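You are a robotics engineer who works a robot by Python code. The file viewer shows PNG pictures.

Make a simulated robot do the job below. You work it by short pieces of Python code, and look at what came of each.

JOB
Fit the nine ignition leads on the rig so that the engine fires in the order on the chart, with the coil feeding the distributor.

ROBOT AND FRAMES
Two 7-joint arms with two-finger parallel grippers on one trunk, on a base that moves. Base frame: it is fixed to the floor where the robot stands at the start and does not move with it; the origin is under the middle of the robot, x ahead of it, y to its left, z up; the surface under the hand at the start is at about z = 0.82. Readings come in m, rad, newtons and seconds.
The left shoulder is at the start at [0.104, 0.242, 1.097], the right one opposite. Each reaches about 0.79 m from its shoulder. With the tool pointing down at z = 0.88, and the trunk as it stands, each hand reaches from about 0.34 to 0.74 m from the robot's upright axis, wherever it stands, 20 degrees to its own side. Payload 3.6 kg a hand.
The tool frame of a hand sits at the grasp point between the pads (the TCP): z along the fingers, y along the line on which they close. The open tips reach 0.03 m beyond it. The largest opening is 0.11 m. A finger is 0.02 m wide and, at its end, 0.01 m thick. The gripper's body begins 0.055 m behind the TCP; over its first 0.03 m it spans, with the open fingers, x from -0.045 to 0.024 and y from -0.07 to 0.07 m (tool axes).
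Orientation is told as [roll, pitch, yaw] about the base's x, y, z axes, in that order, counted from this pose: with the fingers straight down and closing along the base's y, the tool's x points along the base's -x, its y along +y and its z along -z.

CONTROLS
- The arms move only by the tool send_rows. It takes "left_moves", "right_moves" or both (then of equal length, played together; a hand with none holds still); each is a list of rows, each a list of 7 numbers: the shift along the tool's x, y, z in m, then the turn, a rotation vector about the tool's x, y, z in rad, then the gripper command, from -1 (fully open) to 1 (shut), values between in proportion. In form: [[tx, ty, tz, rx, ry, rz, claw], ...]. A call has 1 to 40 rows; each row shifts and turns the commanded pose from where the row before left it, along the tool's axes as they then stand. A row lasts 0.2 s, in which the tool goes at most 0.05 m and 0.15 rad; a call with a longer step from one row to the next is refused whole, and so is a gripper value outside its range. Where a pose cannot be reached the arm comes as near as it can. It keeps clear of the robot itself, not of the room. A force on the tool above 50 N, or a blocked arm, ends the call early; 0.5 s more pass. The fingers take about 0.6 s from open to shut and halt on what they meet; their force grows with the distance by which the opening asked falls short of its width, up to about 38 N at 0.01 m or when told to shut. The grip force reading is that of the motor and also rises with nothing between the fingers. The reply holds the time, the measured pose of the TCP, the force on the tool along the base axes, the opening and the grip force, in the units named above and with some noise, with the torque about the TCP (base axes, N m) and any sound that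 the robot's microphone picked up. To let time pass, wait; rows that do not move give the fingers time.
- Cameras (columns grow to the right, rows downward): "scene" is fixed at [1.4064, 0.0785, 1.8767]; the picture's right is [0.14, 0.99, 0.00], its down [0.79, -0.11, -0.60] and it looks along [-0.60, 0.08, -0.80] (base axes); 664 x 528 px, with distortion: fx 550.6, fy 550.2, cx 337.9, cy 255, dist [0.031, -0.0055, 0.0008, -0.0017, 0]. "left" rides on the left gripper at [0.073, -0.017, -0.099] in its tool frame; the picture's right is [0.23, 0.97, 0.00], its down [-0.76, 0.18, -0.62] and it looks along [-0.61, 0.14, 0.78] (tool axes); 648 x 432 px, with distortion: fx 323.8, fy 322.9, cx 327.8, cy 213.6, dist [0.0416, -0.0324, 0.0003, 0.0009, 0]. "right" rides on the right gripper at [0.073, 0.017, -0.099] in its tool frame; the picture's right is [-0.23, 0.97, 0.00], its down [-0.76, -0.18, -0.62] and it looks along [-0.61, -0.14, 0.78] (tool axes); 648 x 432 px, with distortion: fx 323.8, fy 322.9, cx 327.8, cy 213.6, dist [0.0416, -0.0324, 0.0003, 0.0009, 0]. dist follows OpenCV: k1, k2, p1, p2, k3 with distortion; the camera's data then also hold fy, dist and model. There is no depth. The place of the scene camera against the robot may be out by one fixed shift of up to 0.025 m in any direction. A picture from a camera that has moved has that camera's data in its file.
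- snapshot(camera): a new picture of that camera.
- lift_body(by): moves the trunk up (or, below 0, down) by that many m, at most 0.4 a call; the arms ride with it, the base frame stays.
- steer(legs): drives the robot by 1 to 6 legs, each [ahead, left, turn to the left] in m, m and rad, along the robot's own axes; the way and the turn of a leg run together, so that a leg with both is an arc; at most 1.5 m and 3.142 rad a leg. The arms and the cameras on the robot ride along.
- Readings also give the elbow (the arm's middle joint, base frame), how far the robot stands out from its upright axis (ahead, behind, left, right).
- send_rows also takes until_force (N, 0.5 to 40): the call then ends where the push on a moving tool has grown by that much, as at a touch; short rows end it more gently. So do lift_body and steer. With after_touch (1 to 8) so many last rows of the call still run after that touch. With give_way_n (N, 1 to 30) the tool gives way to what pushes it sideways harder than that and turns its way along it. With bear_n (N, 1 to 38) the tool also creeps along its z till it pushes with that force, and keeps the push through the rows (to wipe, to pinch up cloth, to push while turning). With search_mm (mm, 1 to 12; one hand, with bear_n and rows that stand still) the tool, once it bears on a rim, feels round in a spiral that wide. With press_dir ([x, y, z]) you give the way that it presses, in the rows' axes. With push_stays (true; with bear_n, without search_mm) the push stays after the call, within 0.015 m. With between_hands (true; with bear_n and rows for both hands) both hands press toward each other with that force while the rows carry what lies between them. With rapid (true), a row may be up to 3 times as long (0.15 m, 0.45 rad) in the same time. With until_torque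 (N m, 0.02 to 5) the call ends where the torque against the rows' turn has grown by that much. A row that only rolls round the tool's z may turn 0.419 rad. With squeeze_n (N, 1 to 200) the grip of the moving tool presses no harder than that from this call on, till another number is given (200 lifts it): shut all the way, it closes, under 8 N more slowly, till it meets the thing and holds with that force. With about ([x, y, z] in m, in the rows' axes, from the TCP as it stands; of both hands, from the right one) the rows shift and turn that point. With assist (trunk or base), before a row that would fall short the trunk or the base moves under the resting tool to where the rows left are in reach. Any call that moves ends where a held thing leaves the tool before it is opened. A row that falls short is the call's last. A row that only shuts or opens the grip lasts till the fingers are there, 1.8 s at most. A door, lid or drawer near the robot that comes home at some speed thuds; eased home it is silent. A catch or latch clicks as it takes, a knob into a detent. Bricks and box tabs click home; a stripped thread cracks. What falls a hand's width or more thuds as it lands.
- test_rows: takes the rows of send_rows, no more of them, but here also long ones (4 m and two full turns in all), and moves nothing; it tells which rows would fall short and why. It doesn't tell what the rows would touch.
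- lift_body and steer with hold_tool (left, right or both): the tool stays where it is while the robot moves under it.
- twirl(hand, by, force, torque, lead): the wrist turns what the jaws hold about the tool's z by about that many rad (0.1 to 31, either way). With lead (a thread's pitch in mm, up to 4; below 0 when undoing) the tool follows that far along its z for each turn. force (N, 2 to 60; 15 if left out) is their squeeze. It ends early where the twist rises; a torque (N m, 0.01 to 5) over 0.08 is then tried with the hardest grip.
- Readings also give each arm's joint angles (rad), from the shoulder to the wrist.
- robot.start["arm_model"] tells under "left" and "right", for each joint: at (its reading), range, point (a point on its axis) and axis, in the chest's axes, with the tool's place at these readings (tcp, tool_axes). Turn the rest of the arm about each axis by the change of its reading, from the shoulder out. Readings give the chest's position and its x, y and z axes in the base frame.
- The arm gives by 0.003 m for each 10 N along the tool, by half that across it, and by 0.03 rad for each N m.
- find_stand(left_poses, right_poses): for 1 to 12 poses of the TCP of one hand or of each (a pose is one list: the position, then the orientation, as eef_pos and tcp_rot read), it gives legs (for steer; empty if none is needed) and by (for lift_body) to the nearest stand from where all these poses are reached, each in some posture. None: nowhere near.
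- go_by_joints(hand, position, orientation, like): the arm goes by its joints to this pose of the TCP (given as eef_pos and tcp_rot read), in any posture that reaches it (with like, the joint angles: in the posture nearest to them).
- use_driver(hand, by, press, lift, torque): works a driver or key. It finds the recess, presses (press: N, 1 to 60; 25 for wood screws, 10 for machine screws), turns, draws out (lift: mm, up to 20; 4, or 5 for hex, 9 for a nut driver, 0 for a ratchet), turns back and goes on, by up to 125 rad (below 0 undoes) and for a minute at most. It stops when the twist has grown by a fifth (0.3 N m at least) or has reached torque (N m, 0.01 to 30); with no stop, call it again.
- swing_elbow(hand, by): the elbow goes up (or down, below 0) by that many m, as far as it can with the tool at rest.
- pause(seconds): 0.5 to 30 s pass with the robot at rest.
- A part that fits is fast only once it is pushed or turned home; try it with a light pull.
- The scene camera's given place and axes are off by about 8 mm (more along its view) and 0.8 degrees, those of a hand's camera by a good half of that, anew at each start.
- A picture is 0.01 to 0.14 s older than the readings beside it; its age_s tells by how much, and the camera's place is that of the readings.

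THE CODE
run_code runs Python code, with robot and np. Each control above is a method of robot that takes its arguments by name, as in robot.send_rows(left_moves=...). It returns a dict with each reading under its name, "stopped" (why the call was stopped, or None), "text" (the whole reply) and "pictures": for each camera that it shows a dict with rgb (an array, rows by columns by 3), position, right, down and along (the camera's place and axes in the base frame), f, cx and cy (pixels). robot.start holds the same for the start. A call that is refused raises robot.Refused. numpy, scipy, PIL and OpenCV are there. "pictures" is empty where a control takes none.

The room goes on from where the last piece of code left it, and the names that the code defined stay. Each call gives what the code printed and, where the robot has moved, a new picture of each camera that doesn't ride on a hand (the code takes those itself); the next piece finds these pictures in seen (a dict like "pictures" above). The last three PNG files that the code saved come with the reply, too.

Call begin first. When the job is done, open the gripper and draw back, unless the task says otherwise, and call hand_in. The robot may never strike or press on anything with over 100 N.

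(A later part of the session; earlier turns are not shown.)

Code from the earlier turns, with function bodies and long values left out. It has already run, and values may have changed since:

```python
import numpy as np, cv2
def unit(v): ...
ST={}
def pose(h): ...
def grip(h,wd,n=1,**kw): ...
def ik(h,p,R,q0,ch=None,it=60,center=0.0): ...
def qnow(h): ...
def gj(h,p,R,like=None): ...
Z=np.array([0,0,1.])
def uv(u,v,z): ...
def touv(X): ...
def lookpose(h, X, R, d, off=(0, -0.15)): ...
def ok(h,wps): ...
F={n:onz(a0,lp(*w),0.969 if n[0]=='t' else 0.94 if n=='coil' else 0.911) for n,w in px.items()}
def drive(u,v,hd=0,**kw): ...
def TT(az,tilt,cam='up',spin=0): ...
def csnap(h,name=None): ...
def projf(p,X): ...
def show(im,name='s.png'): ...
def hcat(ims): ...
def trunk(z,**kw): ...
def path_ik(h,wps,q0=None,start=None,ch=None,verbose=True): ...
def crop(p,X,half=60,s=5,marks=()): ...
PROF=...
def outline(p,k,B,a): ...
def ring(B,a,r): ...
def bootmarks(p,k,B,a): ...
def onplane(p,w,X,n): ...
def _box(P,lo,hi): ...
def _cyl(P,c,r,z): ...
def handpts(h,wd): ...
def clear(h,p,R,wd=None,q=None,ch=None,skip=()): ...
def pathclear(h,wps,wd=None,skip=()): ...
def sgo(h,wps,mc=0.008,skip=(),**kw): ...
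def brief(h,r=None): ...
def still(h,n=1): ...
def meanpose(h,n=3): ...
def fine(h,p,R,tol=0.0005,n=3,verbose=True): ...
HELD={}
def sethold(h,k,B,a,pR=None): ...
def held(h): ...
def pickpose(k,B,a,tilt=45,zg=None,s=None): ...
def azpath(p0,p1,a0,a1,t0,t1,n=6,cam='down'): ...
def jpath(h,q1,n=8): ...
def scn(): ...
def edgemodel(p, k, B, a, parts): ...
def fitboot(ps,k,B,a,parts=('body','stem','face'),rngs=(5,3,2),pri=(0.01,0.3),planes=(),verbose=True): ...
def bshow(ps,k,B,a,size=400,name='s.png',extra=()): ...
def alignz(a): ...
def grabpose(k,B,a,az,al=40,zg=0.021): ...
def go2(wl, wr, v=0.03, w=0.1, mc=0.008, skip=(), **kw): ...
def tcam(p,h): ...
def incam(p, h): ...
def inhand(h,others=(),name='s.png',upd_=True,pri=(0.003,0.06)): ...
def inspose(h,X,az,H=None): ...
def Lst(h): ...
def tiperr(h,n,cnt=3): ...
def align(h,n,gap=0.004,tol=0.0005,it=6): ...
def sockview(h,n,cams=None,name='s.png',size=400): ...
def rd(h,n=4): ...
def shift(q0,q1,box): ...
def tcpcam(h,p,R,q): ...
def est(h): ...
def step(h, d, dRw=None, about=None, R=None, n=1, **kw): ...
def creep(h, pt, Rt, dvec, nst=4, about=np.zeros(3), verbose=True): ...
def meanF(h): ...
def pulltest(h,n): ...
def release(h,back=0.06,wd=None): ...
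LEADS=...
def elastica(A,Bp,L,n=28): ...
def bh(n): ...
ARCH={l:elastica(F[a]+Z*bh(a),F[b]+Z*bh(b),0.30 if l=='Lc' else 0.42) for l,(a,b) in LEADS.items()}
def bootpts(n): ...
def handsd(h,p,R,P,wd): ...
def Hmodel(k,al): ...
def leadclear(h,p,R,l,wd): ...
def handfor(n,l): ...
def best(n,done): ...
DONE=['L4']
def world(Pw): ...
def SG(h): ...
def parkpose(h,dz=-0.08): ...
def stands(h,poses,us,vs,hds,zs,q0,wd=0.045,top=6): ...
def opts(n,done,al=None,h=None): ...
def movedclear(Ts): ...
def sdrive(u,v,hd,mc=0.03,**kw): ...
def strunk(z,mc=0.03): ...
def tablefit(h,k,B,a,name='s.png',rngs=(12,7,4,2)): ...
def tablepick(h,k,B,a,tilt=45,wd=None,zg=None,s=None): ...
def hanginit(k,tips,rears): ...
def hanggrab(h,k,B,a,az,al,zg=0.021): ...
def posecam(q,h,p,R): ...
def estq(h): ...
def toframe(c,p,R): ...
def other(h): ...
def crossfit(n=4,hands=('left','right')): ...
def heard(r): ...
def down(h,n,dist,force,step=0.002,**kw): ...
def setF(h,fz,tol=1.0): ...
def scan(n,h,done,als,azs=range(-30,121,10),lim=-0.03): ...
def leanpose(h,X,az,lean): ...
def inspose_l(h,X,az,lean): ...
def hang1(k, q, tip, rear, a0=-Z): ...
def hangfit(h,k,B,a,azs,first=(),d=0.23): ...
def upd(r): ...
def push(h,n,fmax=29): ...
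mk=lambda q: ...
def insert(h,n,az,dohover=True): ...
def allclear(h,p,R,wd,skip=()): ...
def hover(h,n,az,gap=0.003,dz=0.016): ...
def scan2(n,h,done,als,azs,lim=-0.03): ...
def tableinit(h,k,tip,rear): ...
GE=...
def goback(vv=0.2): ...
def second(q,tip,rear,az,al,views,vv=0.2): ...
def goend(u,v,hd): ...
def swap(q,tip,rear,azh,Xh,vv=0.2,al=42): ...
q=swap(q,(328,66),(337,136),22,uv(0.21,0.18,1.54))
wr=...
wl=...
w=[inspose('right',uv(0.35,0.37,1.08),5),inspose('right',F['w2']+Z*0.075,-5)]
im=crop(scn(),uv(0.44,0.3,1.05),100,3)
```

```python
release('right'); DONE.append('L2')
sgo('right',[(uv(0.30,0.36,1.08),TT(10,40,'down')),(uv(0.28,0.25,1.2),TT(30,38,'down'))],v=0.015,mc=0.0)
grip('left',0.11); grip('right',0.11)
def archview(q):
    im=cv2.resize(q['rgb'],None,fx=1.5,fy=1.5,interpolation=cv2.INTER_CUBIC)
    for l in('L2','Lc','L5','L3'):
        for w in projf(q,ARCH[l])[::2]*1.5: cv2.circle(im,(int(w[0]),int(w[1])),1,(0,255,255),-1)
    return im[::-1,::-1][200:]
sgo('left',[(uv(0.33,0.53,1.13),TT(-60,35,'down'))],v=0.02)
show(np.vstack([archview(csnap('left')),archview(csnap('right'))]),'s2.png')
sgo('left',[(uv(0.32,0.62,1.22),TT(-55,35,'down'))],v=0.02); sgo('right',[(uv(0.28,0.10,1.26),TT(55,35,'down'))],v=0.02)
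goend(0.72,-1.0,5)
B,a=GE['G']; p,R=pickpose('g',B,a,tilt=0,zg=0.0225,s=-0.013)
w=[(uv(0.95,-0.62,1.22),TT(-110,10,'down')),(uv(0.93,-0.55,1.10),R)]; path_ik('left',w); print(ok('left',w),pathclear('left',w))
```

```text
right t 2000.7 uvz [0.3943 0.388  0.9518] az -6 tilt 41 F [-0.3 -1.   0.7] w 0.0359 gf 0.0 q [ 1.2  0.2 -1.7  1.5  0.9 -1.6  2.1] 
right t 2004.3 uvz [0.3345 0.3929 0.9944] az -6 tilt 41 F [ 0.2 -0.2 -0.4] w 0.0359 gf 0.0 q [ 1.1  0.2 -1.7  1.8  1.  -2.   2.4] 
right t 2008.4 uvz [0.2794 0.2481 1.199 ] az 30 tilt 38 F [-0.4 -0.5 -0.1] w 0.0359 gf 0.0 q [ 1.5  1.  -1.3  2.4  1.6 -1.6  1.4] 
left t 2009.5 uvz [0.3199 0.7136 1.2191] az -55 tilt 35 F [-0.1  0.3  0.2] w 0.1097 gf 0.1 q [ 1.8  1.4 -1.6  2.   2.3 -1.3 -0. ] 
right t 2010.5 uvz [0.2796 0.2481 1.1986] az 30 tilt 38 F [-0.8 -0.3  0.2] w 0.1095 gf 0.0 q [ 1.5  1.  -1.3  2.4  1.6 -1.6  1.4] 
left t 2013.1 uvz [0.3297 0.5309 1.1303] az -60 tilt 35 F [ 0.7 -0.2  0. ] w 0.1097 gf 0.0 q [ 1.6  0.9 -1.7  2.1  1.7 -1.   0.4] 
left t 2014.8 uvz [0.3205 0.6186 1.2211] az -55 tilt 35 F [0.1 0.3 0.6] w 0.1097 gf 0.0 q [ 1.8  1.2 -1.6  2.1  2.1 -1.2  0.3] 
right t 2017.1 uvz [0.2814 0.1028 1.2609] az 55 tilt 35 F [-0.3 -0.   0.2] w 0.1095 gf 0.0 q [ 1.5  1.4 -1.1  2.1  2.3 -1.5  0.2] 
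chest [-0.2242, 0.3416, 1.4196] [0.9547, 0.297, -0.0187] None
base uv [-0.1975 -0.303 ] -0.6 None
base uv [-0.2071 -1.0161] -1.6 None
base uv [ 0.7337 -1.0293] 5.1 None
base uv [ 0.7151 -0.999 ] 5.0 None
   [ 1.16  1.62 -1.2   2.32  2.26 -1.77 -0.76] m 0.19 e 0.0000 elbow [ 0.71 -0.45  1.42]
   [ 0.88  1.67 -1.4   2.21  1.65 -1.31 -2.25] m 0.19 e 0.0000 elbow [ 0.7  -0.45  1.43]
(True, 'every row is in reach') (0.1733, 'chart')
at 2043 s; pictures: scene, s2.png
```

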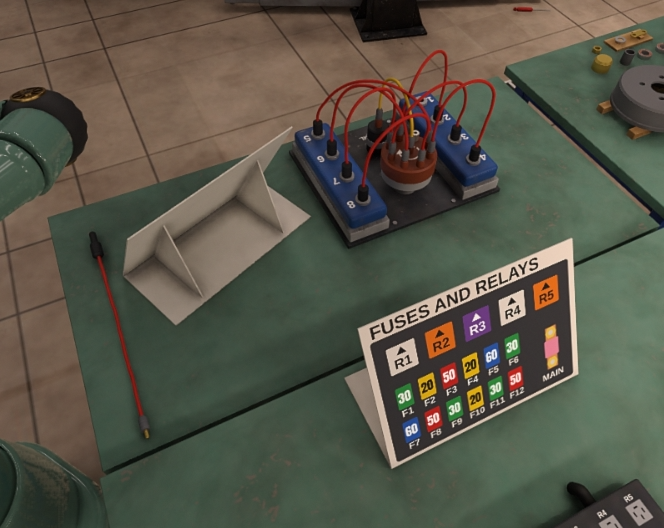

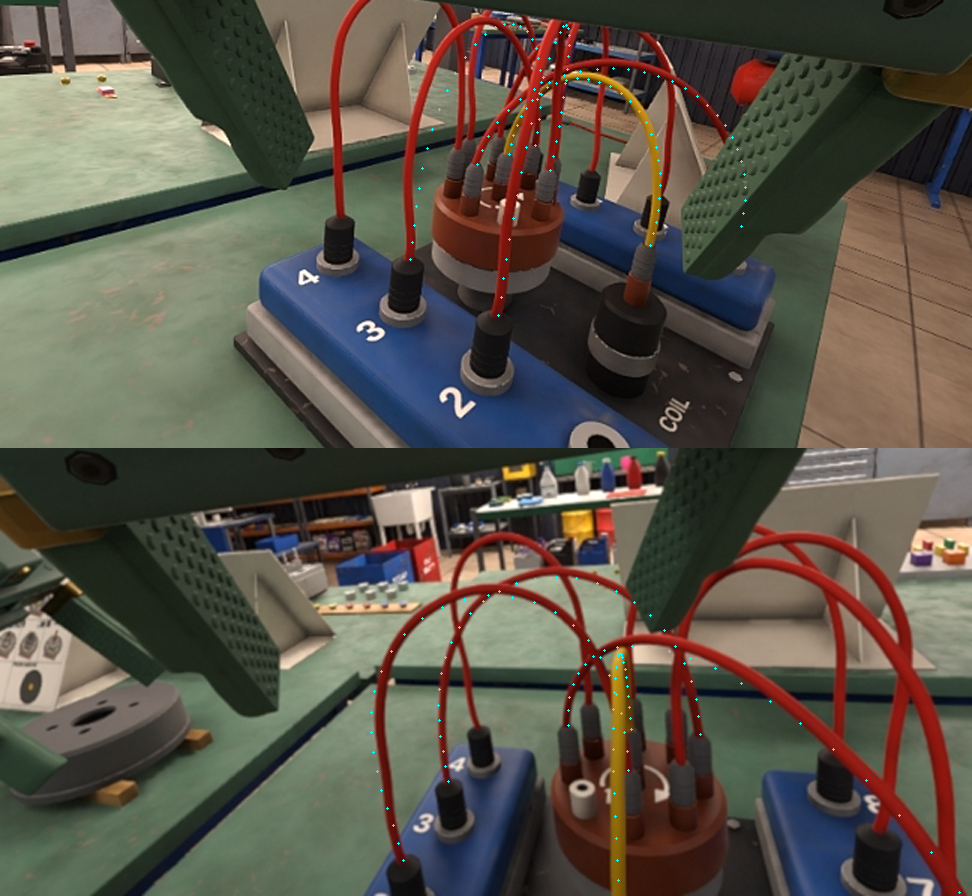

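```python
sgo('left',w)
strunk(1.36)
sgo('left',[(p+Z*0.10+a*0.07,R)],mc=0.02); grip('left',0.07,2)
B,a=tablefit('left','g',B,a,rngs=(7,4,2))
```

```text
left t 2048.1 uvz [ 0.9303 -0.5526  1.1012] az 135 tilt 0 F [-0.9  1.   0.9] w 0.1097 gf 0.1 q [ 1.   1.7 -1.5  2.2  1.6 -1.3 -2.2] 
chest [0.9973, -0.737, 1.3597] [0.924, 0.3806, -0.037] None
left t 2050.5 uvz [ 0.9353 -0.5229  0.9504] az -90 tilt 0 F [-0.6  0.1 -0.3] w 0.1097 gf 0.1 q [ 0.4  1.5 -1.1  2.   1.5 -1.  -2.4] 
left t 2051.2 uvz [ 0.9355 -0.5235  0.9507] az -90 tilt 0 F [ 0.  -0.9 -0.1] w 0.07 gf 0.1 q [ 0.4  1.5 -1.1  2.   1.5 -1.  -2.4] 
fit g [ 0.8758 -0.5202  0.8284] [0.9999 0.0092 0.0042] med res 0.36 n 38 / 38
at 2051 s; pictures: scene, s.png
```

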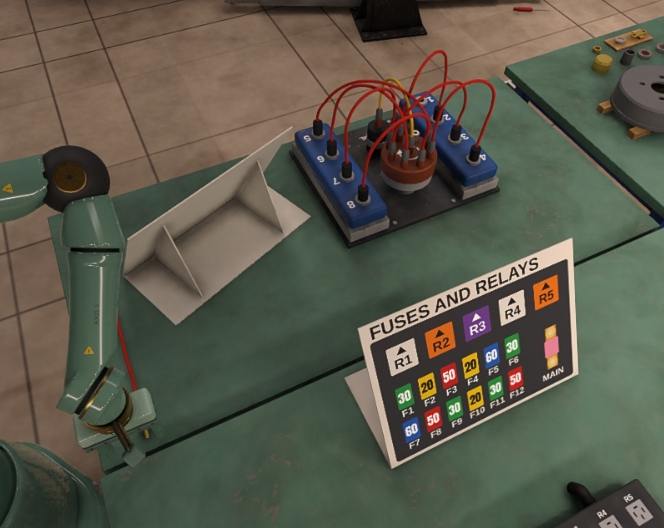

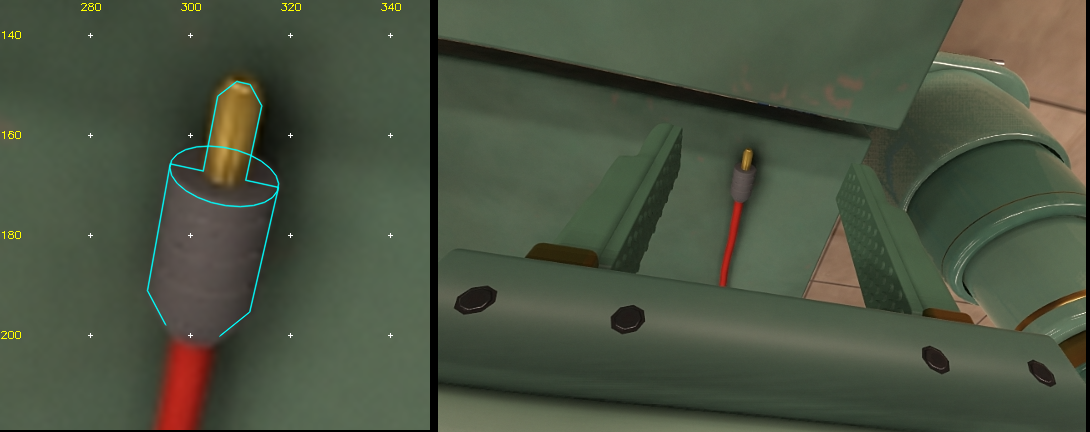

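```python
_=tablepick('left','g',B,a,tilt=0,zg=0.0225,s=-0.013)
sgo('left',[(uv(0.88,-0.545,1.02),None)],v=0.012,w=0.06)
strunk(1.58)
sgo('left',[(uv(0.98,-0.62,1.36),TT(-130,5,'down'))],v=0.012,w=0.06)
q=goback()
```

```text
left t 2052.0 uvz [ 0.9357 -0.5234  0.9503] az -90 tilt 0 F [0.3 1.3 0. ] w 0.0361 gf 0.0 q [ 0.4  1.5 -1.1  2.   1.5 -1.  -2.4] 
left t 2053.6 uvz [ 0.8634 -0.5193  0.8872] az 27 tilt 0 F [-0.6  0.9 -0.7] w 0.0361 gf 0.1 q [ 0.2  1.5 -1.2  1.9  1.1 -0.7 -2.3] 
fit g [ 0.8781 -0.5214  0.8285] [0.9997 0.0252 0.0072] med res 0.24 n 38 / 38
creep: last correction mm [ 0.  -0.3  0.1] total [ 2.6 -1.9 -0.2]
left t 2057.9 uvz [ 0.8657 -0.521   0.8509] az 20 tilt 0 F [-0.3 -0.3  1.5] w 0.0361 gf 0.0 q [ 0.2  1.4 -1.3  1.8  1.1 -0.7 -2.3] stopped in row 8 (left hand): the force on the tool changed by as much as was asked; the commanded pose now lies on the row's line, as far along as the tool got
off plan mm [ 1.1 -0.3 -0.5]
left t 2059.4 uvz [ 0.8656 -0.5205  0.8501] az 20 tilt 0 F [ 0.6  0.1 -0.1] w 0.0146 gf 37.5 q [ 0.2  1.4 -1.3  1.8  1.1 -0.7 -2.3] 
in hand [ 0.0118 -0.0003  0.022 ] [1.     0.0012 0.002 ] alpha 89.9
left t 2061.5 uvz [ 0.8653 -0.523   0.8918] az 20 tilt 0 F [-0.6 -0.6  0.2] w 0.0146 gf 37.7 q [ 0.2  1.5 -1.2  1.9  1.1 -0.8 -2.3] 
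left in hand B [0.0126 0.     0.0212] dB mm [ 0.7  0.  -0.8] a [ 0.9961 -0.0098 -0.0877] alpha 95.0 tip [ 0.0285 -0.0002  0.0198]
left t 2064.2 uvz [ 0.8809 -0.5442  1.02  ] az 20 tilt 0 F [0.5 0.  0.3] w 0.0146 gf 38.3 q [ 0.3  1.8 -1.1  2.3  1.4 -0.9 -2.3] 
chest [0.9872, -0.7401, 1.5762] [0.9246, 0.3809, -0.0016] None
left t 2071.1 uvz [ 0.9815 -0.6218  1.3608] az -132 tilt 5 F [ 0.1  0.3 -1. ] w 0.0146 gf 37.6 q [-0.5  2.   0.1  2.2  2.1 -1.3 -1.3] 
left t 2077.1 uvz [ 1.1185 -0.8033  1.55  ] az -55 tilt 30 F [ 0.  -0.6 -0.3] w 0.0146 gf 38.2 q [-0.6  2.4  0.7  2.   2.6 -0.9  0. ] 
base uv [-0.1972 -1.0534] 0.2 None
base uv [-0.2006  0.1885] -1.2 None
base uv [-0.1709  0.201 ] -0.0 None
left t 2097.9 uvz [0.2907 0.3393 1.6016] az -90 tilt 40 F [ 1.  -0.3  0.1] w 0.0146 gf 38.1 q [-1.1  2.4  1.3  1.6  2.9 -1.5 -0.4] 
right t 2101.4 uvz [0.2484 0.0478 1.3345] az 81 tilt 35 F [-0.1  0.3 -0.2] w 0.1095 gf 0.0 q [ 0.7  0.8 -0.8  1.9  1.9 -1.6 -0.1]
at 2109 s; pictures: scene, s.png, s2.png
```

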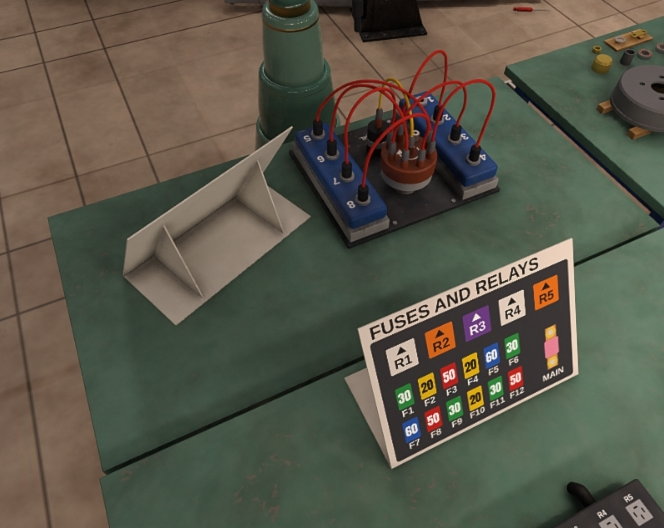

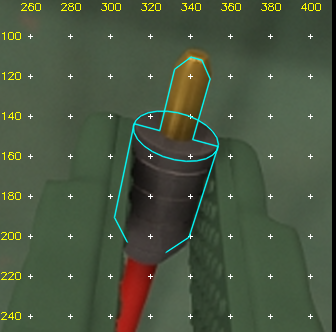

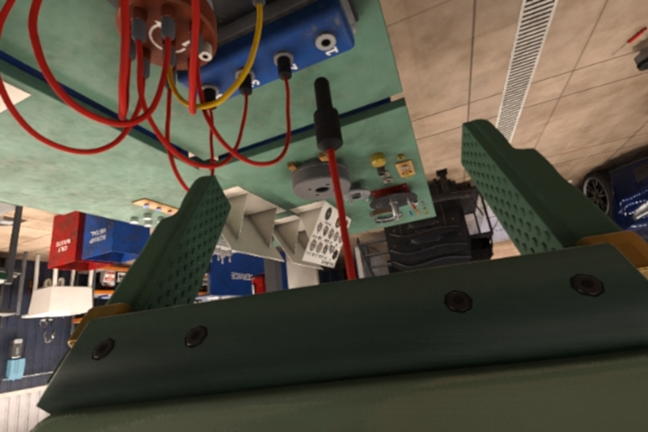

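```python
p1=uv(0.16,0.72,1.52); R1=TT(-110,5,'down')
sgo('left',[(uv(0.25,0.5,1.57),TT(-90,25,'down')),(p1,R1)],v=0.012,w=0.06)
p2=uv(0.27,0.55,1.54); R2=TT(-95,20,'down')
q1,e=ik('left',p2,R2,[1.4,1.2,-1.1,1.7,2.5,-2,-0.2],center=0.3); print(q1,e); jpath('left',q1,4)
gj('left',p2,R2,like=q1)
sgo('left',[(uv(0.29,0.34,1.60),TT(-90,40,'down'))],v=0.01,w=0.05)
upd(robot.pause(seconds=12))
q=csnap('right','g1'); show(q['rgb'],'s2.png')
```

```text
left t 2117.2 uvz [0.1589 0.72   1.5188] az -109 tilt 5 F [ 0.6  0.3 -0.5] w 0.0146 gf 37.9 q [-0.7  1.7  1.   1.6  2.7 -2.5 -0.8] 
[ 1.8666  1.0843 -1.5444  1.4951  2.7724 -2.1554 -0.4016] 1.4485788867227616e-08
   [0.16 0.72 1.52] z [-0.03 -0.09 -1.  ] x [ 0.34  0.94 -0.09] (0.5559, 'L2')
   [0.15 0.72 1.49] z [ 0.01 -0.29 -0.96] x [ 0.13  0.95 -0.29] (0.5376, 'L2')
   [0.19 0.67 1.46] z [ 0.01 -0.47 -0.88] x [ 0.07  0.88 -0.47] (0.4741, 'L2')
   [0.24 0.59 1.48] z [-0.04 -0.49 -0.87] x [ 0.1   0.86 -0.5 ] (0.4278, 'L2')
   [0.27 0.55 1.54] z [-0.03 -0.34 -0.94] x [ 0.08  0.94 -0.34] (0.4425, 'L2')
Traceback (most recent call last):
  File "code130", line 6, in <module>
    gj('left',p2,R2,like=q1)
    ~~^^^^^^^^^^^^^^^^^^^^^^
Refused: it found no way there; nothing moved
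at 2117 s; pictures: scene
```

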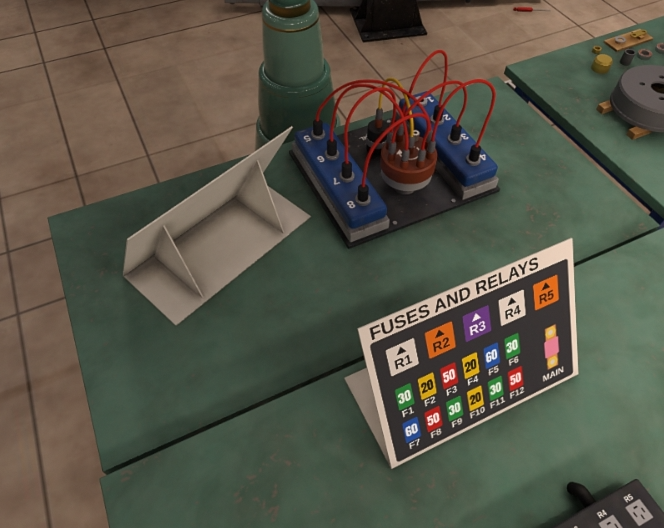

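```python
p2=uv(0.18,0.66,1.46); R2=TT(-95,20,'down')
q1,e=ik('left',p2,R2,[1.0,1.3,-0.7,1.7,2.5,-2,-0.4],center=0.0); print(q1,e); jpath('left',q1,4)
gj('left',p2,R2,like=q1)
sgo('left',[(uv(0.25,0.50,1.52),TT(-90,30,'down')),(uv(0.29,0.34,1.60),TT(-90,40,'down'))],v=0.01,w=0.05)
upd(robot.pause(seconds=12))
q=csnap('right','g1'); show(q['rgb'],'s2.png')
```

```text
[ 0.961   1.463  -0.7186  1.6843  2.6737 -2.2111 -0.6054] 0.00011477397139887988
   [0.16 0.72 1.52] z [-0.03 -0.09 -1.  ] x [ 0.34  0.94 -0.09] (0.5559, 'L2')
   [0.15 0.72 1.5 ] z [-0.02 -0.15 -0.99] x [ 0.23  0.96 -0.16] (0.5504, 'L2')
   [0.15 0.71 1.48] z [-0.02 -0.23 -0.97] x [ 0.15  0.96 -0.23] (0.5304, 'L2')
   [0.16 0.69 1.47] z [-0.02 -0.3  -0.95] x [ 0.1   0.95 -0.3 ] (0.5012, 'L2')
   [0.18 0.66 1.46] z [-0.03 -0.34 -0.94] x [ 0.08  0.94 -0.34] (0.4714, 'L2')
left t 2124.4 uvz [0.1797 0.6601 1.4597] az -95 tilt 20 F [-0.8 -0.4  0. ] w 0.0146 gf 38.3 q [-1.2  1.7  1.4  1.7  2.7 -2.1 -0.7] 
left t 2133.1 uvz [0.2926 0.3417 1.6004] az -90 tilt 40 F [-0.   0.6 -0.1] w 0.0146 gf 38.2 q [-1.1  2.4  1.4  1.5  2.9 -1.5 -0.4]
at 2145 s; pictures: scene, s2.png
```

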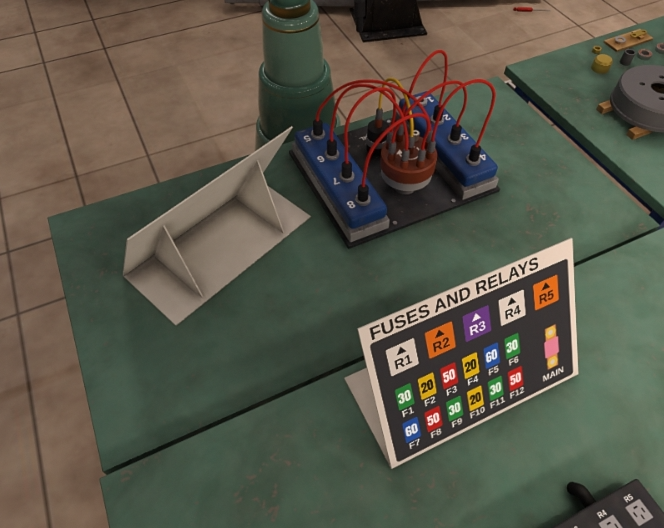

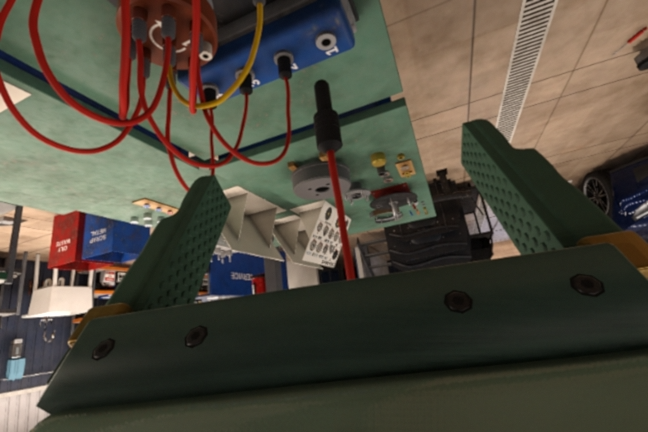

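```python
vv=0.2
B,a=hang1('b',q,(321,80),(331,152))
B,a,im=hangfit('right','b',B,a,[55,105],first=[q])
im2=hanggrab('right','b',B,a,85,42); show(hcat([im[:,-290:],im2]))
wr=[inspose_l('right',uv(0.28,vv-0.08,1.37),85,3),inspose_l('right',uv(0.28,vv-0.11,1.54),85,6)]
for l1,l2,dv in [(30,14,0.08),(40,25,0.09),(45,35,0.10)]:
    wl=[inspose_l('left',uv(0.29,vv+0.16,1.45),-90,l1),inspose_l('left',uv(0.30,vv+dv,1.27),-90,l2)]
    print(l1,l2,ok('left',wl)[1][:200])
```

```text
fit b [0.2932 0.2033 1.1861] [-0.0153 -0.0228 -0.9996] med res 0.19 n 42 / 42
fit b [0.2934 0.204  1.1856] [-0.0196 -0.002  -0.9998] med res 0.26 n 84 / 84
fit b [0.2925 0.2028 1.187 ] [-0.0009  0.0215 -0.9998] med res 0.26 n 125 / 126
right t 2151.4 uvz [0.3097 0.1262 1.2614] az 105 tilt 36 F [-0.  -0.4 -0.3] w 0.06 gf 0.0 q [ 0.9  0.4 -0.9  1.3  2.  -1.7 -0.7] 
creep: last correction mm [-0.1 -0.3  0.6] total [-0.4  0.2 -0.4]
right t 2157.3 uvz [0.29   0.1903 1.2224] az 85 tilt 44 F [-0.6  0.5  0.8] w 0.0221 gf 38.2 q [ 0.7  0.3 -0.9  1.4  1.6 -1.3 -0.5] 
in hand [ 0.0137 -0.0006  0.0353] [0.6734 0.     0.7393] alpha 42.3
right in hand B [0.0159 0.0006 0.033 ] dB mm [ 2.2  0.6 -2.3] a [0.6971 0.0068 0.7169] alpha 44.2 tip [0.0452 0.0008 0.0631]
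30 14 left hand would fall short: row 1, 2, 3, 4 (row 1: joint 1, 5 at its end (1 is at the shoulder); short by 0.008 m and 0.035 rad; another posture of the arm reaches the last pose; with assist the robot
40 25 left hand would fall short: row 2, 3, 4 (row 2: joint 1, 5 at its end (1 is at the shoulder); short by 0.02 m and 0.035 rad; another posture of the arm reaches the last pose; with assist the robot loo
45 35 left hand would fall short: row 3, 4 (row 3: joint 1, 5 at its end (1 is at the shoulder); short by 0.068 m and 0.052 rad; another posture of the arm reaches the last pose; with assist the robot looks
at 2157 s; pictures: scene, s.png
```

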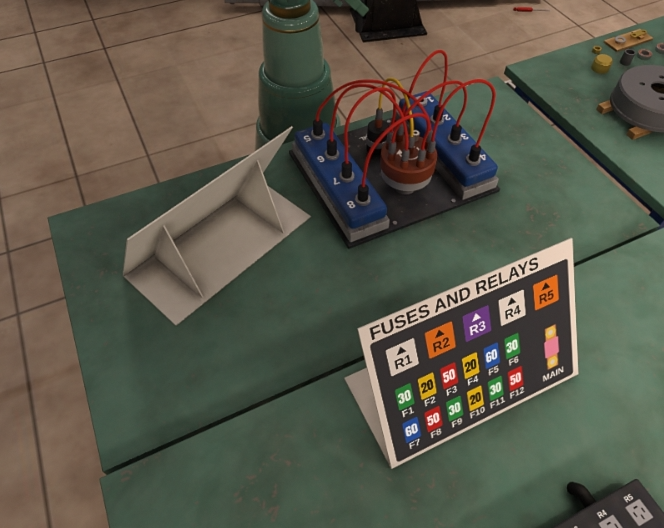

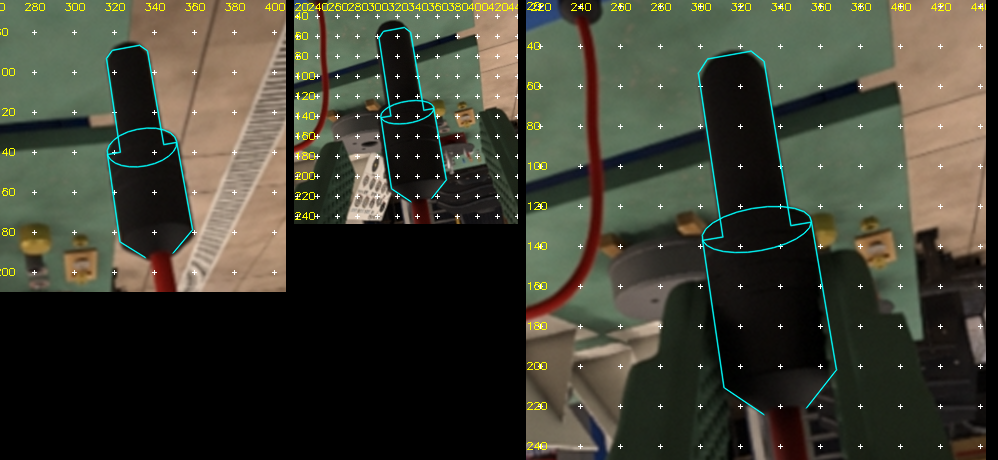

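```python
for sh in (0.15,0.25,0.3):
  for l1,l2 in [(45,30),(50,45)]:
    wl=[inspose_l('left',uv(0.27,vv+0.17+sh*0.7,1.47),-90,l1),inspose_l('left',uv(0.26,vv+0.10+sh,1.29),-90,l2)]
    wr=[inspose_l('right',uv(0.27,vv-0.07+sh*0.7,1.37),85,3),inspose_l('right',uv(0.25,vv-0.11+sh,1.55),85,10)]
    print(sh,l1,l2,ok('left',wl)[1][:110],ok('right',wr)[1][:60])
```

```text
0.15 45 30 left hand would fall short: row 2, 3, 4 (row 2: joint 1, 5 at its end (1 is at the shoulder); short by 0.011 m every row is in reach
0.15 50 45 left hand would fall short: row 4 (row 4: joint 1, 5 at its end (1 is at the shoulder); short by 0.058 m and 0 every row is in reach
0.25 45 30 left hand would fall short: row 2, 3, 4, 5 (row 2: joint 1, 5 at its end (1 is at the shoulder); short by 0.03 every row is in reach
0.25 50 45 left hand would fall short: row 3, 4, 5 (row 3: joint 1, 5 at its end (1 is at the shoulder); short by 0.04 m  every row is in reach
0.3 45 30 left hand would fall short: row 2, 3, 4, 5 (row 2: joint 1, 5 at its end (1 is at the shoulder); short by 0.06 every row is in reach
0.3 50 45 left hand would fall short: row 2, 3, 4, 5 (row 2: joint 1, 5 at its end (1 is at the shoulder); short by 0.02 every row is in reach
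at 2157 s; pictures: scene
```

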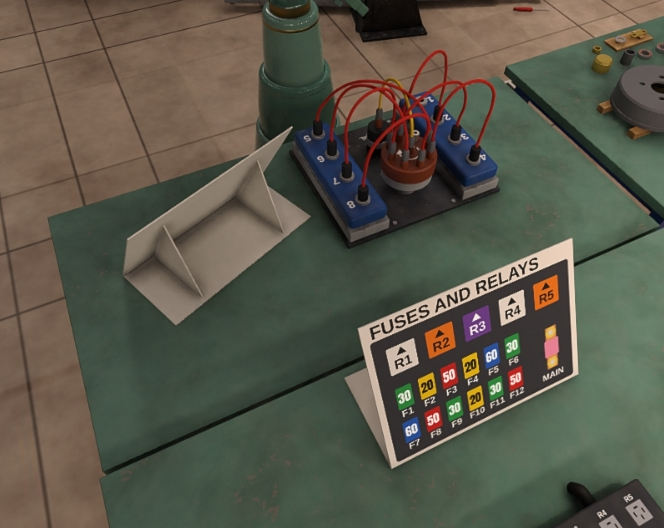

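```python
res=[]
for az in (-120,-90,-60,-35):
  for tl in (20,40,60):
    for X in (uv(0.27,0.34,1.32),uv(0.36,0.30,1.32)):
        wl=[(uv(0.30,0.38,1.50),TT((az-90)/2,(tl+40)/2-8,'down')),(X,TT(az,tl,'down'))]
        if ok('left',wl)[0]: res.append((az,tl,touv(X).round(2).tolist()))
print(res)
```

```text
[(-60, 20, [0.27, 0.34, 1.32]), (-60, 40, [0.27, 0.34, 1.32]), (-35, 40, [0.27, 0.34, 1.32])]
at 2157 s; pictures: scene
```

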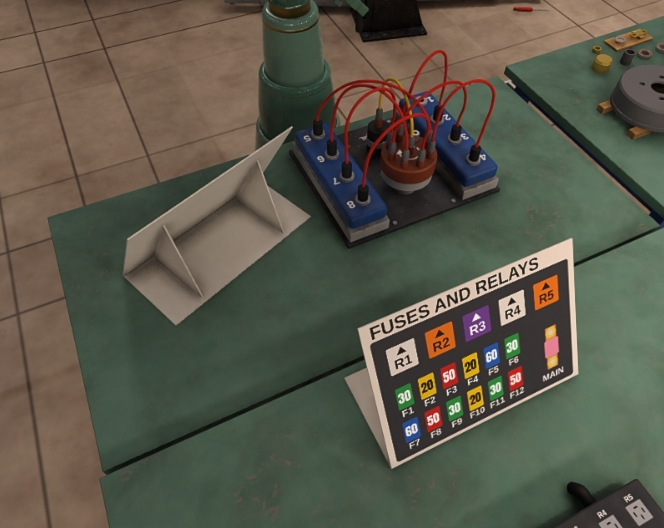

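```python
wl=[(uv(0.30,0.38,1.50),TT(-75,32,'down')),(uv(0.27,0.34,1.32),TT(-60,40,'down'))]
wr=[inspose_l('right',uv(0.29,0.12,1.37),88,3),inspose_l('right',uv(0.31,0.11,1.56),95,10)]
go2(wl,wr,v=0.012,w=0.05)
grip('left',0.03,2); grip('left',0.11,2); HELD.pop('left')
sgo('left',[(uv(0.22,0.48,1.37),TT(-65,25,'down')),(uv(0.14,0.72,1.42),TT(-145,-10,'down'))],v=0.02)
for p2,R2 in [(uv(0.14,0.72,1.42),TT(-145,-10,'down')),(uv(0.22,0.55,1.32),TT(-70,35,'down')),(uv(0.25,0.5,1.25),TT(-60,40,'down'))]:
    q1,e=ik('left',p2,R2,[0.9,1.0,-0.8,1.8,2.0,-1.6,0],center=0.3)
    try: gj('left',p2,R2,like=q1)
    except robot.Refused as ex: print(ex)
    if qnow('left')[0]>0.4 and qnow('left')[1]<1.5: break
```

```text
left t 2164.7 uvz [0.268  0.3379 1.3206] az -60 tilt 40 F [ 0.2 -0.1  0.3] w 0.0146 gf 38.0 q [-1.1  2.5  0.6  2.   1.2 -0.2  0.5] 
right t 2164.7 uvz [0.313  0.1013 1.5974] az 94 tilt 32 F [-0.1  0.   0.3] w 0.0223 gf 38.0 q [ 1.6  0.5 -1.   1.3  2.6 -2.1  0.1] 
left t 2165.6 uvz [0.2689 0.3392 1.3194] az -60 tilt 40 F [0.1 0.2 0.9] w 0.0303 gf 0.0 q [-1.1  2.5  0.6  2.   1.2 -0.2  0.5] 
left t 2166.6 uvz [0.2695 0.3396 1.3193] az -60 tilt 41 F [-0.7  0.1 -0.5] w 0.11 gf 0.0 q [-1.1  2.5  0.6  2.   1.2 -0.1  0.5] 
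left t 2172.9 uvz [0.1382 0.7185 1.4243] az 36 tilt 10 F [-0.3 -0.  -0.2] w 0.11 gf 0.1 q [ 0.   2.3 -0.5  2.  -1.3  0.9  0.5] 
left t 2177.3 uvz [0.1386 0.7212 1.4205] az 35 tilt 10 F [0.1 0.4 0.6] w 0.11 gf 0.0 q [ 0.7  1.8 -0.7  2.   2.1 -1.6 -1.8] 
left t 2179.0 uvz [0.2193 0.5501 1.3186] az -70 tilt 35 F [0.8 0.3 0.3] w 0.11 gf 0.1 q [ 0.3  1.3 -0.5  1.9  2.2 -1.4 -0.5] 
left t 2180.0 uvz [0.251  0.5011 1.2505] az -60 tilt 40 F [-0.2  0.2  0.4] w 0.11 gf 0.1 q [ 0.3  1.1 -0.6  1.8  1.8 -1.1 -0.5]
at 2180 s; pictures: scene
```

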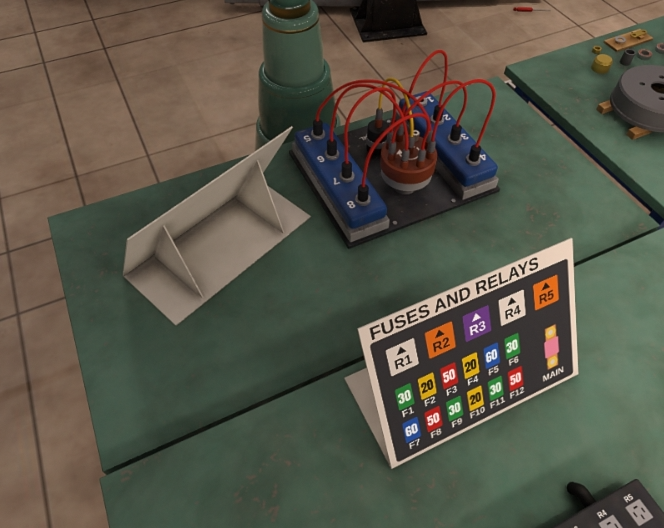

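```python
Xh=uv(0.21,0.18,1.55); azh=22
sgo('right',[inspose_l('right',Xh,azh,8)],v=0.008,w=0.04)
R=TT(-50,35,'down'); X=Xh+0.185*uv(np.cos(np.radians(azh)),np.sin(np.radians(azh)),0)-Z*0.285
sgo('left',[(uv(0.26,0.44,1.34),R),(lookpose('left',X,R,0.28,(0,-0.25)),R)],v=0.02)
upd(robot.pause(seconds=12))
q=csnap('left','g1'); show(q['rgb'],'s2.png')
for al in (55,62,68):
    for az in (-28,-23,-18):
        p,R=inspose('left',F['t0'],az,Hmodel('g',al)); hz=unit(R[:,2]*[1,1,0])
        L=[allclear('left',x,R,0.024,('t0',)) for x in [p,p+Z*0.035]+[p+Z*0.03-hz*d for d in(0.03,0.06,0.09,0.12)]]
        print(al,az,{l:[x[0][l] for x in L] for l in('Lc','L2')},min(x[1] for x in L))
```

```text
right t 2187.0 uvz [0.2027 0.1758 1.5868] az 23 tilt 34 F [-0.1 -1.2 -0.7] w 0.0222 gf 38.4 q [ 2.   0.4 -1.4  2.1  2.1 -1.8  1.9] 
left t 2190.4 uvz [0.2954 0.3375 1.3694] az -50 tilt 35 F [0.4 0.1 0.2] w 0.11 gf 0.0 q [ 0.9  0.7 -0.8  2.   1.6 -1.6  0.6] 
55 -28 {'Lc': [8, -2, 16, 40, 56, 66], 'L2': [9, 8, -4, -4, 10, 39]} (0.0048, 'boot_t1')
55 -23 {'Lc': [2, -7, 8, 33, 48, 56], 'L2': [8, 7, 1, 6, 19, 47]} (0.0059, 'boot_t1')
55 -18 {'Lc': [-5, -10, 3, 27, 39, 47], 'L2': [8, 7, 10, 16, 31, 57]} (0.0073, 'boot_t1')
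62 -28 {'Lc': [12, 2, 19, 44, 56, 66], 'L2': [10, 9, -5, -2, 16, 40]} (0.0052, 'boot_t1')
62 -23 {'Lc': [5, -3, 11, 37, 48, 56], 'L2': [8, 8, 5, 9, 25, 51]} (0.0063, 'boot_t1')
62 -18 {'Lc': [-3, -9, 4, 30, 40, 47], 'L2': [8, 7, 15, 19, 36, 62]} (0.0078, 'boot_t7')
68 -28 {'Lc': [14, 5, 22, 47, 57, 66], 'L2': [8, 9, -2, -1, 20, 39]} (0.0056, 'boot_t1')
68 -23 {'Lc': [7, -1, 13, 39, 48, 56], 'L2': [9, 8, 8, 10, 30, 51]} (0.0068, 'boot_t1')
68 -18 {'Lc': [-1, -6, 5, 32, 40, 47], 'L2': [8, 7, 18, 21, 41, 62]} (0.0077, 'boot_t7')
at 2202 s; pictures: scene, s2.png
```

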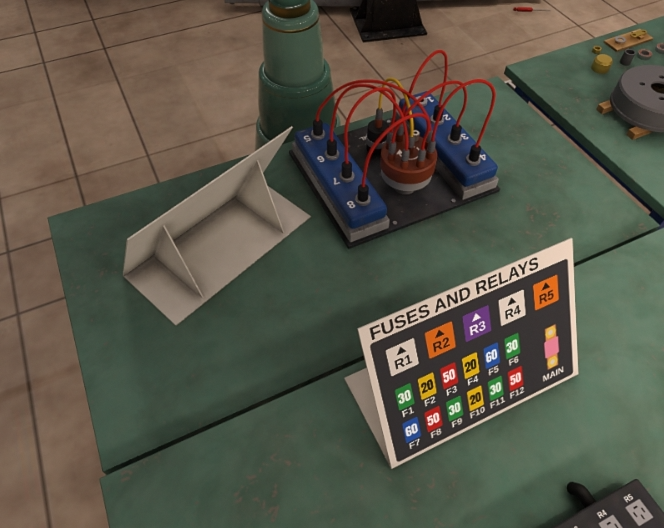

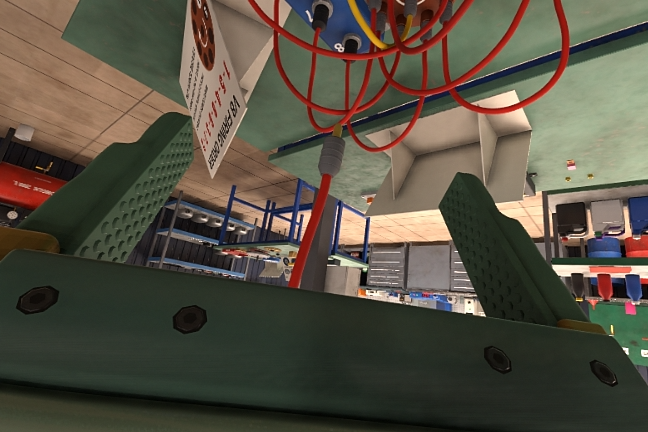

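```python
second(q,(339,123),(325,175),12,62,[-25,5])
trunk(1.32,hold_tool='both')
drive(-0.16,0.26,0,hold_tool='both')
hz=uv(np.cos(np.radians(-23)),np.sin(np.radians(-23)),0); X0=F['t0']+Z*0.030
wl=[inspose('left',X0-hz*0.15+Z*0.17,-30),inspose('left',X0-hz*0.13+Z*0.02,-23),inspose('left',X0-hz*0.07+Z*0.002,-23),inspose('left',X0-hz*0.015,-23)]
wr=[inspose('right',uv(0.24,0.17,1.19),45),inspose('right',uv(0.21,0.17,1.06),45),inspose('right',uv(0.21,0.185,1.04),45),inspose('right',uv(0.22,0.20,1.03),42)]
for h,w in(('left',wl),('right',wr)): print(pathclear(h,w),pathclear(h,w,skip=tuple(LEADS)),ok(h,w))
```

```text
fit g [0.3786 0.262  1.275 ] [ 0.0409  0.0749 -0.9964] med res 0.30 n 37 / 38
fit g [0.3826 0.2583 1.2721] [ 0.09    0.0331 -0.9954] med res 0.24 n 73 / 76
fit g [0.3804 0.2594 1.274 ] [ 0.0552  0.037  -0.9978] med res 0.40 n 104 / 114
left t 2208.7 uvz [0.3045 0.2475 1.3499] az 5 tilt 35 F [0.1 0.1 1.1] w 0.0497 gf 0.0 q [ 1.   0.3 -1.1  1.9  1.2 -2.3  2.1] 
creep: last correction mm [-0.1  0.2 -0. ] total [ 0.4 -0.1  1.4]
left t 2214.1 uvz [0.3616 0.2546 1.2986] az 12 tilt 66 F [ 1.7  0.7 -0.3] w 0.0153 gf 37.7 q [ 1.   0.3 -1.5  1.6  0.5 -1.9  2.2] 
in hand [ 0.0157 -0.0013  0.0277] [0.8842 0.0024 0.4671] alpha 62.2
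left in hand B [0.0142 0.0003 0.0305] dB mm [-1.4  0.3  2.8] a [0.9126 0.0096 0.4086] alpha 65.9 tip [0.0288 0.0004 0.0371]
left t 2220.4 uvz [0.3274 0.3235 1.2902] az -45 tilt 62 F [ 0.3  0.7 -0.6] w 0.0153 gf 38.1 q [ 1.3  0.8 -1.9  1.8 -0.  -0.3  1.6] 
right t 2220.4 uvz [0.3207 0.1492 1.2936] az 44 tilt 42 F [-0.6 -0.2  0.2] w 0.0221 gf 38.4 q [ 1.1  0.6 -1.4  1.8  1.1 -1.1  0.8] 
left tip moved mm [-1.5  0.2  0.4] sd [2.1 0.1 1. ] alpha 62.2 -> 64.0 B [0.014  0.0002 0.0285]
right tip moved mm [ 1.2 -0.1 -1.1] sd [0.5 0.1 0.9] alpha 42.3 -> 42.0 B [0.0151 0.0001 0.034 ]
chest [-0.2023, 0.1455, 1.321] [0.9527, 0.2988, -0.0552] None
base uv [-0.1607  0.259 ] 0.2 None
(0.0026, 'Lc') (0.0175, 'boot_t7') (True, 'every row is in reach')
(0.1306, 'Lc') (0.1458, 'boot_coil') (True, 'every row is in reach')
at 2229 s; pictures: scene, s.png
```

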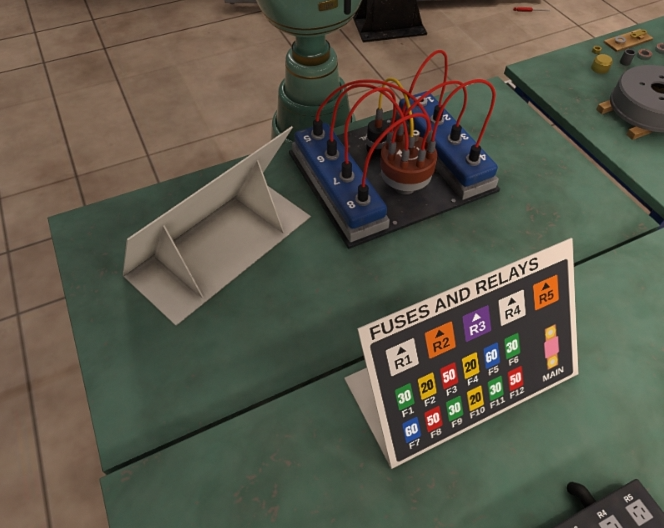

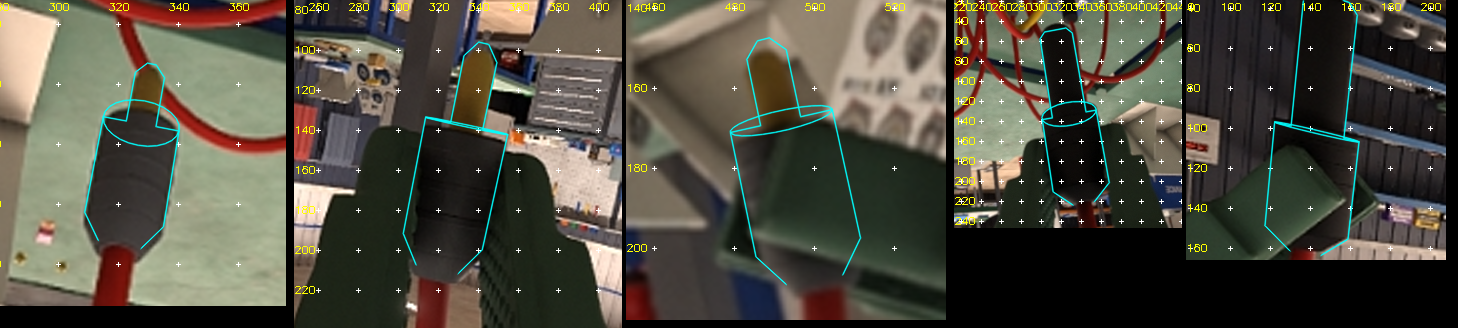

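```python
import inspect
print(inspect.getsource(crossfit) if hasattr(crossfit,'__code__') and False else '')
print(HELD)
print(brief() if callable(brief) and brief.__code__.co_argcount==0 else '')
```

```text
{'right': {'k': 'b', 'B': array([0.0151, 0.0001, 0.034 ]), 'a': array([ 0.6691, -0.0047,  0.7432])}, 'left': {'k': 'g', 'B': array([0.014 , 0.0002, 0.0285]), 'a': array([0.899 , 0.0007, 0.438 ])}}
at 2229 s; pictures: none, as the robot has not moved
```

```python
import glob,os
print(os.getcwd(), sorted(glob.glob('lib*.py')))
import re
src={}
for f in sorted(glob.glob('lib*.py'),key=os.path.getmtime):
    t=open(f).read()
    for m in re.finditer(r'^def (\w+)\(.*?(?=^def |^\S|\Z)',t,flags=re.S|re.M):
        pass
    import ast
    for n in ast.parse(t).body:
        if isinstance(n,ast.FunctionDef): src[n.name]=(f,ast.get_source_segment(t,n))
for k in ['crossfit','inspose','hover','down','push','insert','pulltest','release','go2','sgo','go','grip']:
    if k in src: print('#',src[k][0]); print(src[k][1]); print()
    else: print('# missing',k)
```

```text
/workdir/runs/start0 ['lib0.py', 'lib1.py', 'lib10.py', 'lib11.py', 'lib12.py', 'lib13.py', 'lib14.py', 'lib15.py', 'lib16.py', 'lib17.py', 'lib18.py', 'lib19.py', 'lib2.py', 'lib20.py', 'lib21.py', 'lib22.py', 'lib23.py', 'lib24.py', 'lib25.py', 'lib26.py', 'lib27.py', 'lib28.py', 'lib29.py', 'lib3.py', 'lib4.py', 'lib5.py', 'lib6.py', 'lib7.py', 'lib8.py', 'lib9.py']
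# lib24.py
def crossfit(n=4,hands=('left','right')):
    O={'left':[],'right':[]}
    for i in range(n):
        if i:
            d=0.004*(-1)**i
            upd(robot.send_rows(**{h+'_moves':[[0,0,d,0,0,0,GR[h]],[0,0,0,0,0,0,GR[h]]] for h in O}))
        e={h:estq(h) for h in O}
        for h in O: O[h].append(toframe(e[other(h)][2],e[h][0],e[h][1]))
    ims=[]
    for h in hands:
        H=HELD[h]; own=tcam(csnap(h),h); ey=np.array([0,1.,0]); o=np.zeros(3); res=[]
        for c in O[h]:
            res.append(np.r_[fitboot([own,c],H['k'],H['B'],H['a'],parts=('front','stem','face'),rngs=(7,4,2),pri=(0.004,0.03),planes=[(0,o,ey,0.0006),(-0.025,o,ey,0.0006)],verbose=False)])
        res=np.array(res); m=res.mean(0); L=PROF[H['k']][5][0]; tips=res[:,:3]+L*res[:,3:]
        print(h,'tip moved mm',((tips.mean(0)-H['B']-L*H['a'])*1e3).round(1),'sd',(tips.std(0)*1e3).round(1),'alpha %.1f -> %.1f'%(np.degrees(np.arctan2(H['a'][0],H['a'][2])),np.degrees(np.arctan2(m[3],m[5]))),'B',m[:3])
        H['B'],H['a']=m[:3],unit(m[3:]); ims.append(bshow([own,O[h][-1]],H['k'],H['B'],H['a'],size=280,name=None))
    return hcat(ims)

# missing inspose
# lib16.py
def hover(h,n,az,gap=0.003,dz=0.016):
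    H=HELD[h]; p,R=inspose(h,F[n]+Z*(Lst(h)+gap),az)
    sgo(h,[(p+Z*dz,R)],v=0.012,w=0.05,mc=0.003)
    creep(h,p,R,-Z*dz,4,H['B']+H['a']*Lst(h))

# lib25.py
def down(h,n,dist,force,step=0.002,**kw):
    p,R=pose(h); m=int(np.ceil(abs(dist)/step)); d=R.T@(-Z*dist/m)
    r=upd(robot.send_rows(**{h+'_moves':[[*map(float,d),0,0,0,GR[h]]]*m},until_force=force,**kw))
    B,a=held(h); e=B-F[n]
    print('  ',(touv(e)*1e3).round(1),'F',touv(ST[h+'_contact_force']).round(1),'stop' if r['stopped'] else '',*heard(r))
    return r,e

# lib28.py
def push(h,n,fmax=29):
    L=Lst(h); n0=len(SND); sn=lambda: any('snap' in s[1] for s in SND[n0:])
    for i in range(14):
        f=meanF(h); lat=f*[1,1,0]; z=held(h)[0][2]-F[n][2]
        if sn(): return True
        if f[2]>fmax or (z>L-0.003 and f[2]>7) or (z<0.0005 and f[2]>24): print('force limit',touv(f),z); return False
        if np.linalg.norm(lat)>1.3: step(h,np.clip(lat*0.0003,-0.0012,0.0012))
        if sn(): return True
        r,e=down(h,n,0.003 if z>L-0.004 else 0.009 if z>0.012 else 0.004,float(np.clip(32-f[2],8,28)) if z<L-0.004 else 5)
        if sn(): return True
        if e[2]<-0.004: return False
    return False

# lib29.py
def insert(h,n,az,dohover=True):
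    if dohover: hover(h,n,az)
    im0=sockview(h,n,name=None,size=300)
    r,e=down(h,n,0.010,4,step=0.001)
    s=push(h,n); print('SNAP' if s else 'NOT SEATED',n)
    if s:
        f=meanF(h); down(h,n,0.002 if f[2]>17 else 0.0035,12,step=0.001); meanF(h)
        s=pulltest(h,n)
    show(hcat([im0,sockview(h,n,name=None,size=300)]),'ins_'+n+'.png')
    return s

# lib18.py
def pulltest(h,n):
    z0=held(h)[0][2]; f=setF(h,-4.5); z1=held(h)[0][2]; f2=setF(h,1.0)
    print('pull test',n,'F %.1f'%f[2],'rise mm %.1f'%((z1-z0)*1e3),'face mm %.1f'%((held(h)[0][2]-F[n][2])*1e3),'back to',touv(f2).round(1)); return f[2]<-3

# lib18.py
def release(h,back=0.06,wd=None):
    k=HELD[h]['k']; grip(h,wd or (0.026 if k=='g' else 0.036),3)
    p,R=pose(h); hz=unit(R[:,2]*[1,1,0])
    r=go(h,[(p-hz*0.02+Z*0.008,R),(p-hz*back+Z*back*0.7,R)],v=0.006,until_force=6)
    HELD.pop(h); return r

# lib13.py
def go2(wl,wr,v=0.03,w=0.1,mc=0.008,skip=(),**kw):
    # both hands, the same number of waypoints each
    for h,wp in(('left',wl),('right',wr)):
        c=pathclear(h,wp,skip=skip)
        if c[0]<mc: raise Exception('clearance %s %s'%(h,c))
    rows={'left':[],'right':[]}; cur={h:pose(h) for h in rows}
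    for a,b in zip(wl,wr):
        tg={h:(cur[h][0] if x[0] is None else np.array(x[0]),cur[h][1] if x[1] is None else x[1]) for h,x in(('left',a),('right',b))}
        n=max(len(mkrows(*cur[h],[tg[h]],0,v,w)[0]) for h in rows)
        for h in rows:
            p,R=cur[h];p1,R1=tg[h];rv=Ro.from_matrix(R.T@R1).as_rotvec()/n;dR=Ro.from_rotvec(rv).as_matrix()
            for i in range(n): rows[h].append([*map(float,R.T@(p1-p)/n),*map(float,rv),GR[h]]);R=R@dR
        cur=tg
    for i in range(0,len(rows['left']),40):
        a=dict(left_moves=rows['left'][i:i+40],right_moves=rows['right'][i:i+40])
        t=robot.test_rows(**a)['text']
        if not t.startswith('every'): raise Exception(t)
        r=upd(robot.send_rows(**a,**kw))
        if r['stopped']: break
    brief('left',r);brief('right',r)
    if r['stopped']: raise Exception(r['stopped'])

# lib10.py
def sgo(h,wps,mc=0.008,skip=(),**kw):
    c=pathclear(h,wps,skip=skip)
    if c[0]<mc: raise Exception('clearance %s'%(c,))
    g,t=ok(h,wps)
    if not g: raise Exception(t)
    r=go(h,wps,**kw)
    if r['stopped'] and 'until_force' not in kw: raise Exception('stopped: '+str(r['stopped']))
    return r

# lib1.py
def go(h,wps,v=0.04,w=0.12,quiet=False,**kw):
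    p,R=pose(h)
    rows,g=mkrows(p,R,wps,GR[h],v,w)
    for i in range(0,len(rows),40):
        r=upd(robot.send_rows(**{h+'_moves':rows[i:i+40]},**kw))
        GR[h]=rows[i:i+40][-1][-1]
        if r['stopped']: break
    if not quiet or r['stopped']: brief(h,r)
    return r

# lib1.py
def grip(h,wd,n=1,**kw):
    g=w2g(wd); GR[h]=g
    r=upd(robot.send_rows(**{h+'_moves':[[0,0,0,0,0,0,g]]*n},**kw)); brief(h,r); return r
at 2229 s; pictures: none, as the robot has not moved
```

```python
for h in ('left','right'):
    p,R=pose(h); print(h,touv(p).round(3),ST[h+'_gripper_opening'] if h+'_gripper_opening' in ST else [k for k in ST if k.startswith(h)])
show(crossfit(n=6))
print(HELD)
print(Lst('left'),PROF['g'])
```

```text
left [0.325 0.325 1.29 ] ['left_eef_pos', 'left_tcp_rot', 'left_contact_force', 'left_wrist_torque', 'left_width', 'left_gripper_force', 'left_joint angles', 'left_elbow', "left joints allow a turn about the tool's z of", 'left_mean force', 'left hand out of reach, approached as far as the arm can']
right [0.319 0.146 1.297] ['right_eef_pos', 'right_tcp_rot', 'right_contact_force', 'right_wrist_torque', 'right_width', 'right_gripper_force', 'right_joint angles', 'right_elbow', "right joints allow a turn about the tool's z of", 'right_mean force']
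left tip moved mm [-1.4 -0.1 -0.6] sd [0.4 0.1 0.4] alpha 64.0 -> 62.3 B [0.0128 0.0002 0.0275]
right tip moved mm [0.1 0.2 0.1] sd [0.5 0.1 0.8] alpha 42.0 -> 41.8 B [0.0152 0.0002 0.0341]
{'right': {'k': 'b', 'B': array([0.0152, 0.0002, 0.0341]), 'a': array([ 0.6671, -0.0037,  0.7449])}, 'left': {'k': 'g', 'B': array([0.0128, 0.0002, 0.0275]), 'a': array([ 0.8852, -0.0014,  0.4652])}}
0.016 [(-0.03, 0.0045), (-0.024, 0.0084), (0, 0.0084), (0, 0.0033), (0.013, 0.0033), (0.016, 0.001)]
at 2232 s; pictures: scene, s.png
```

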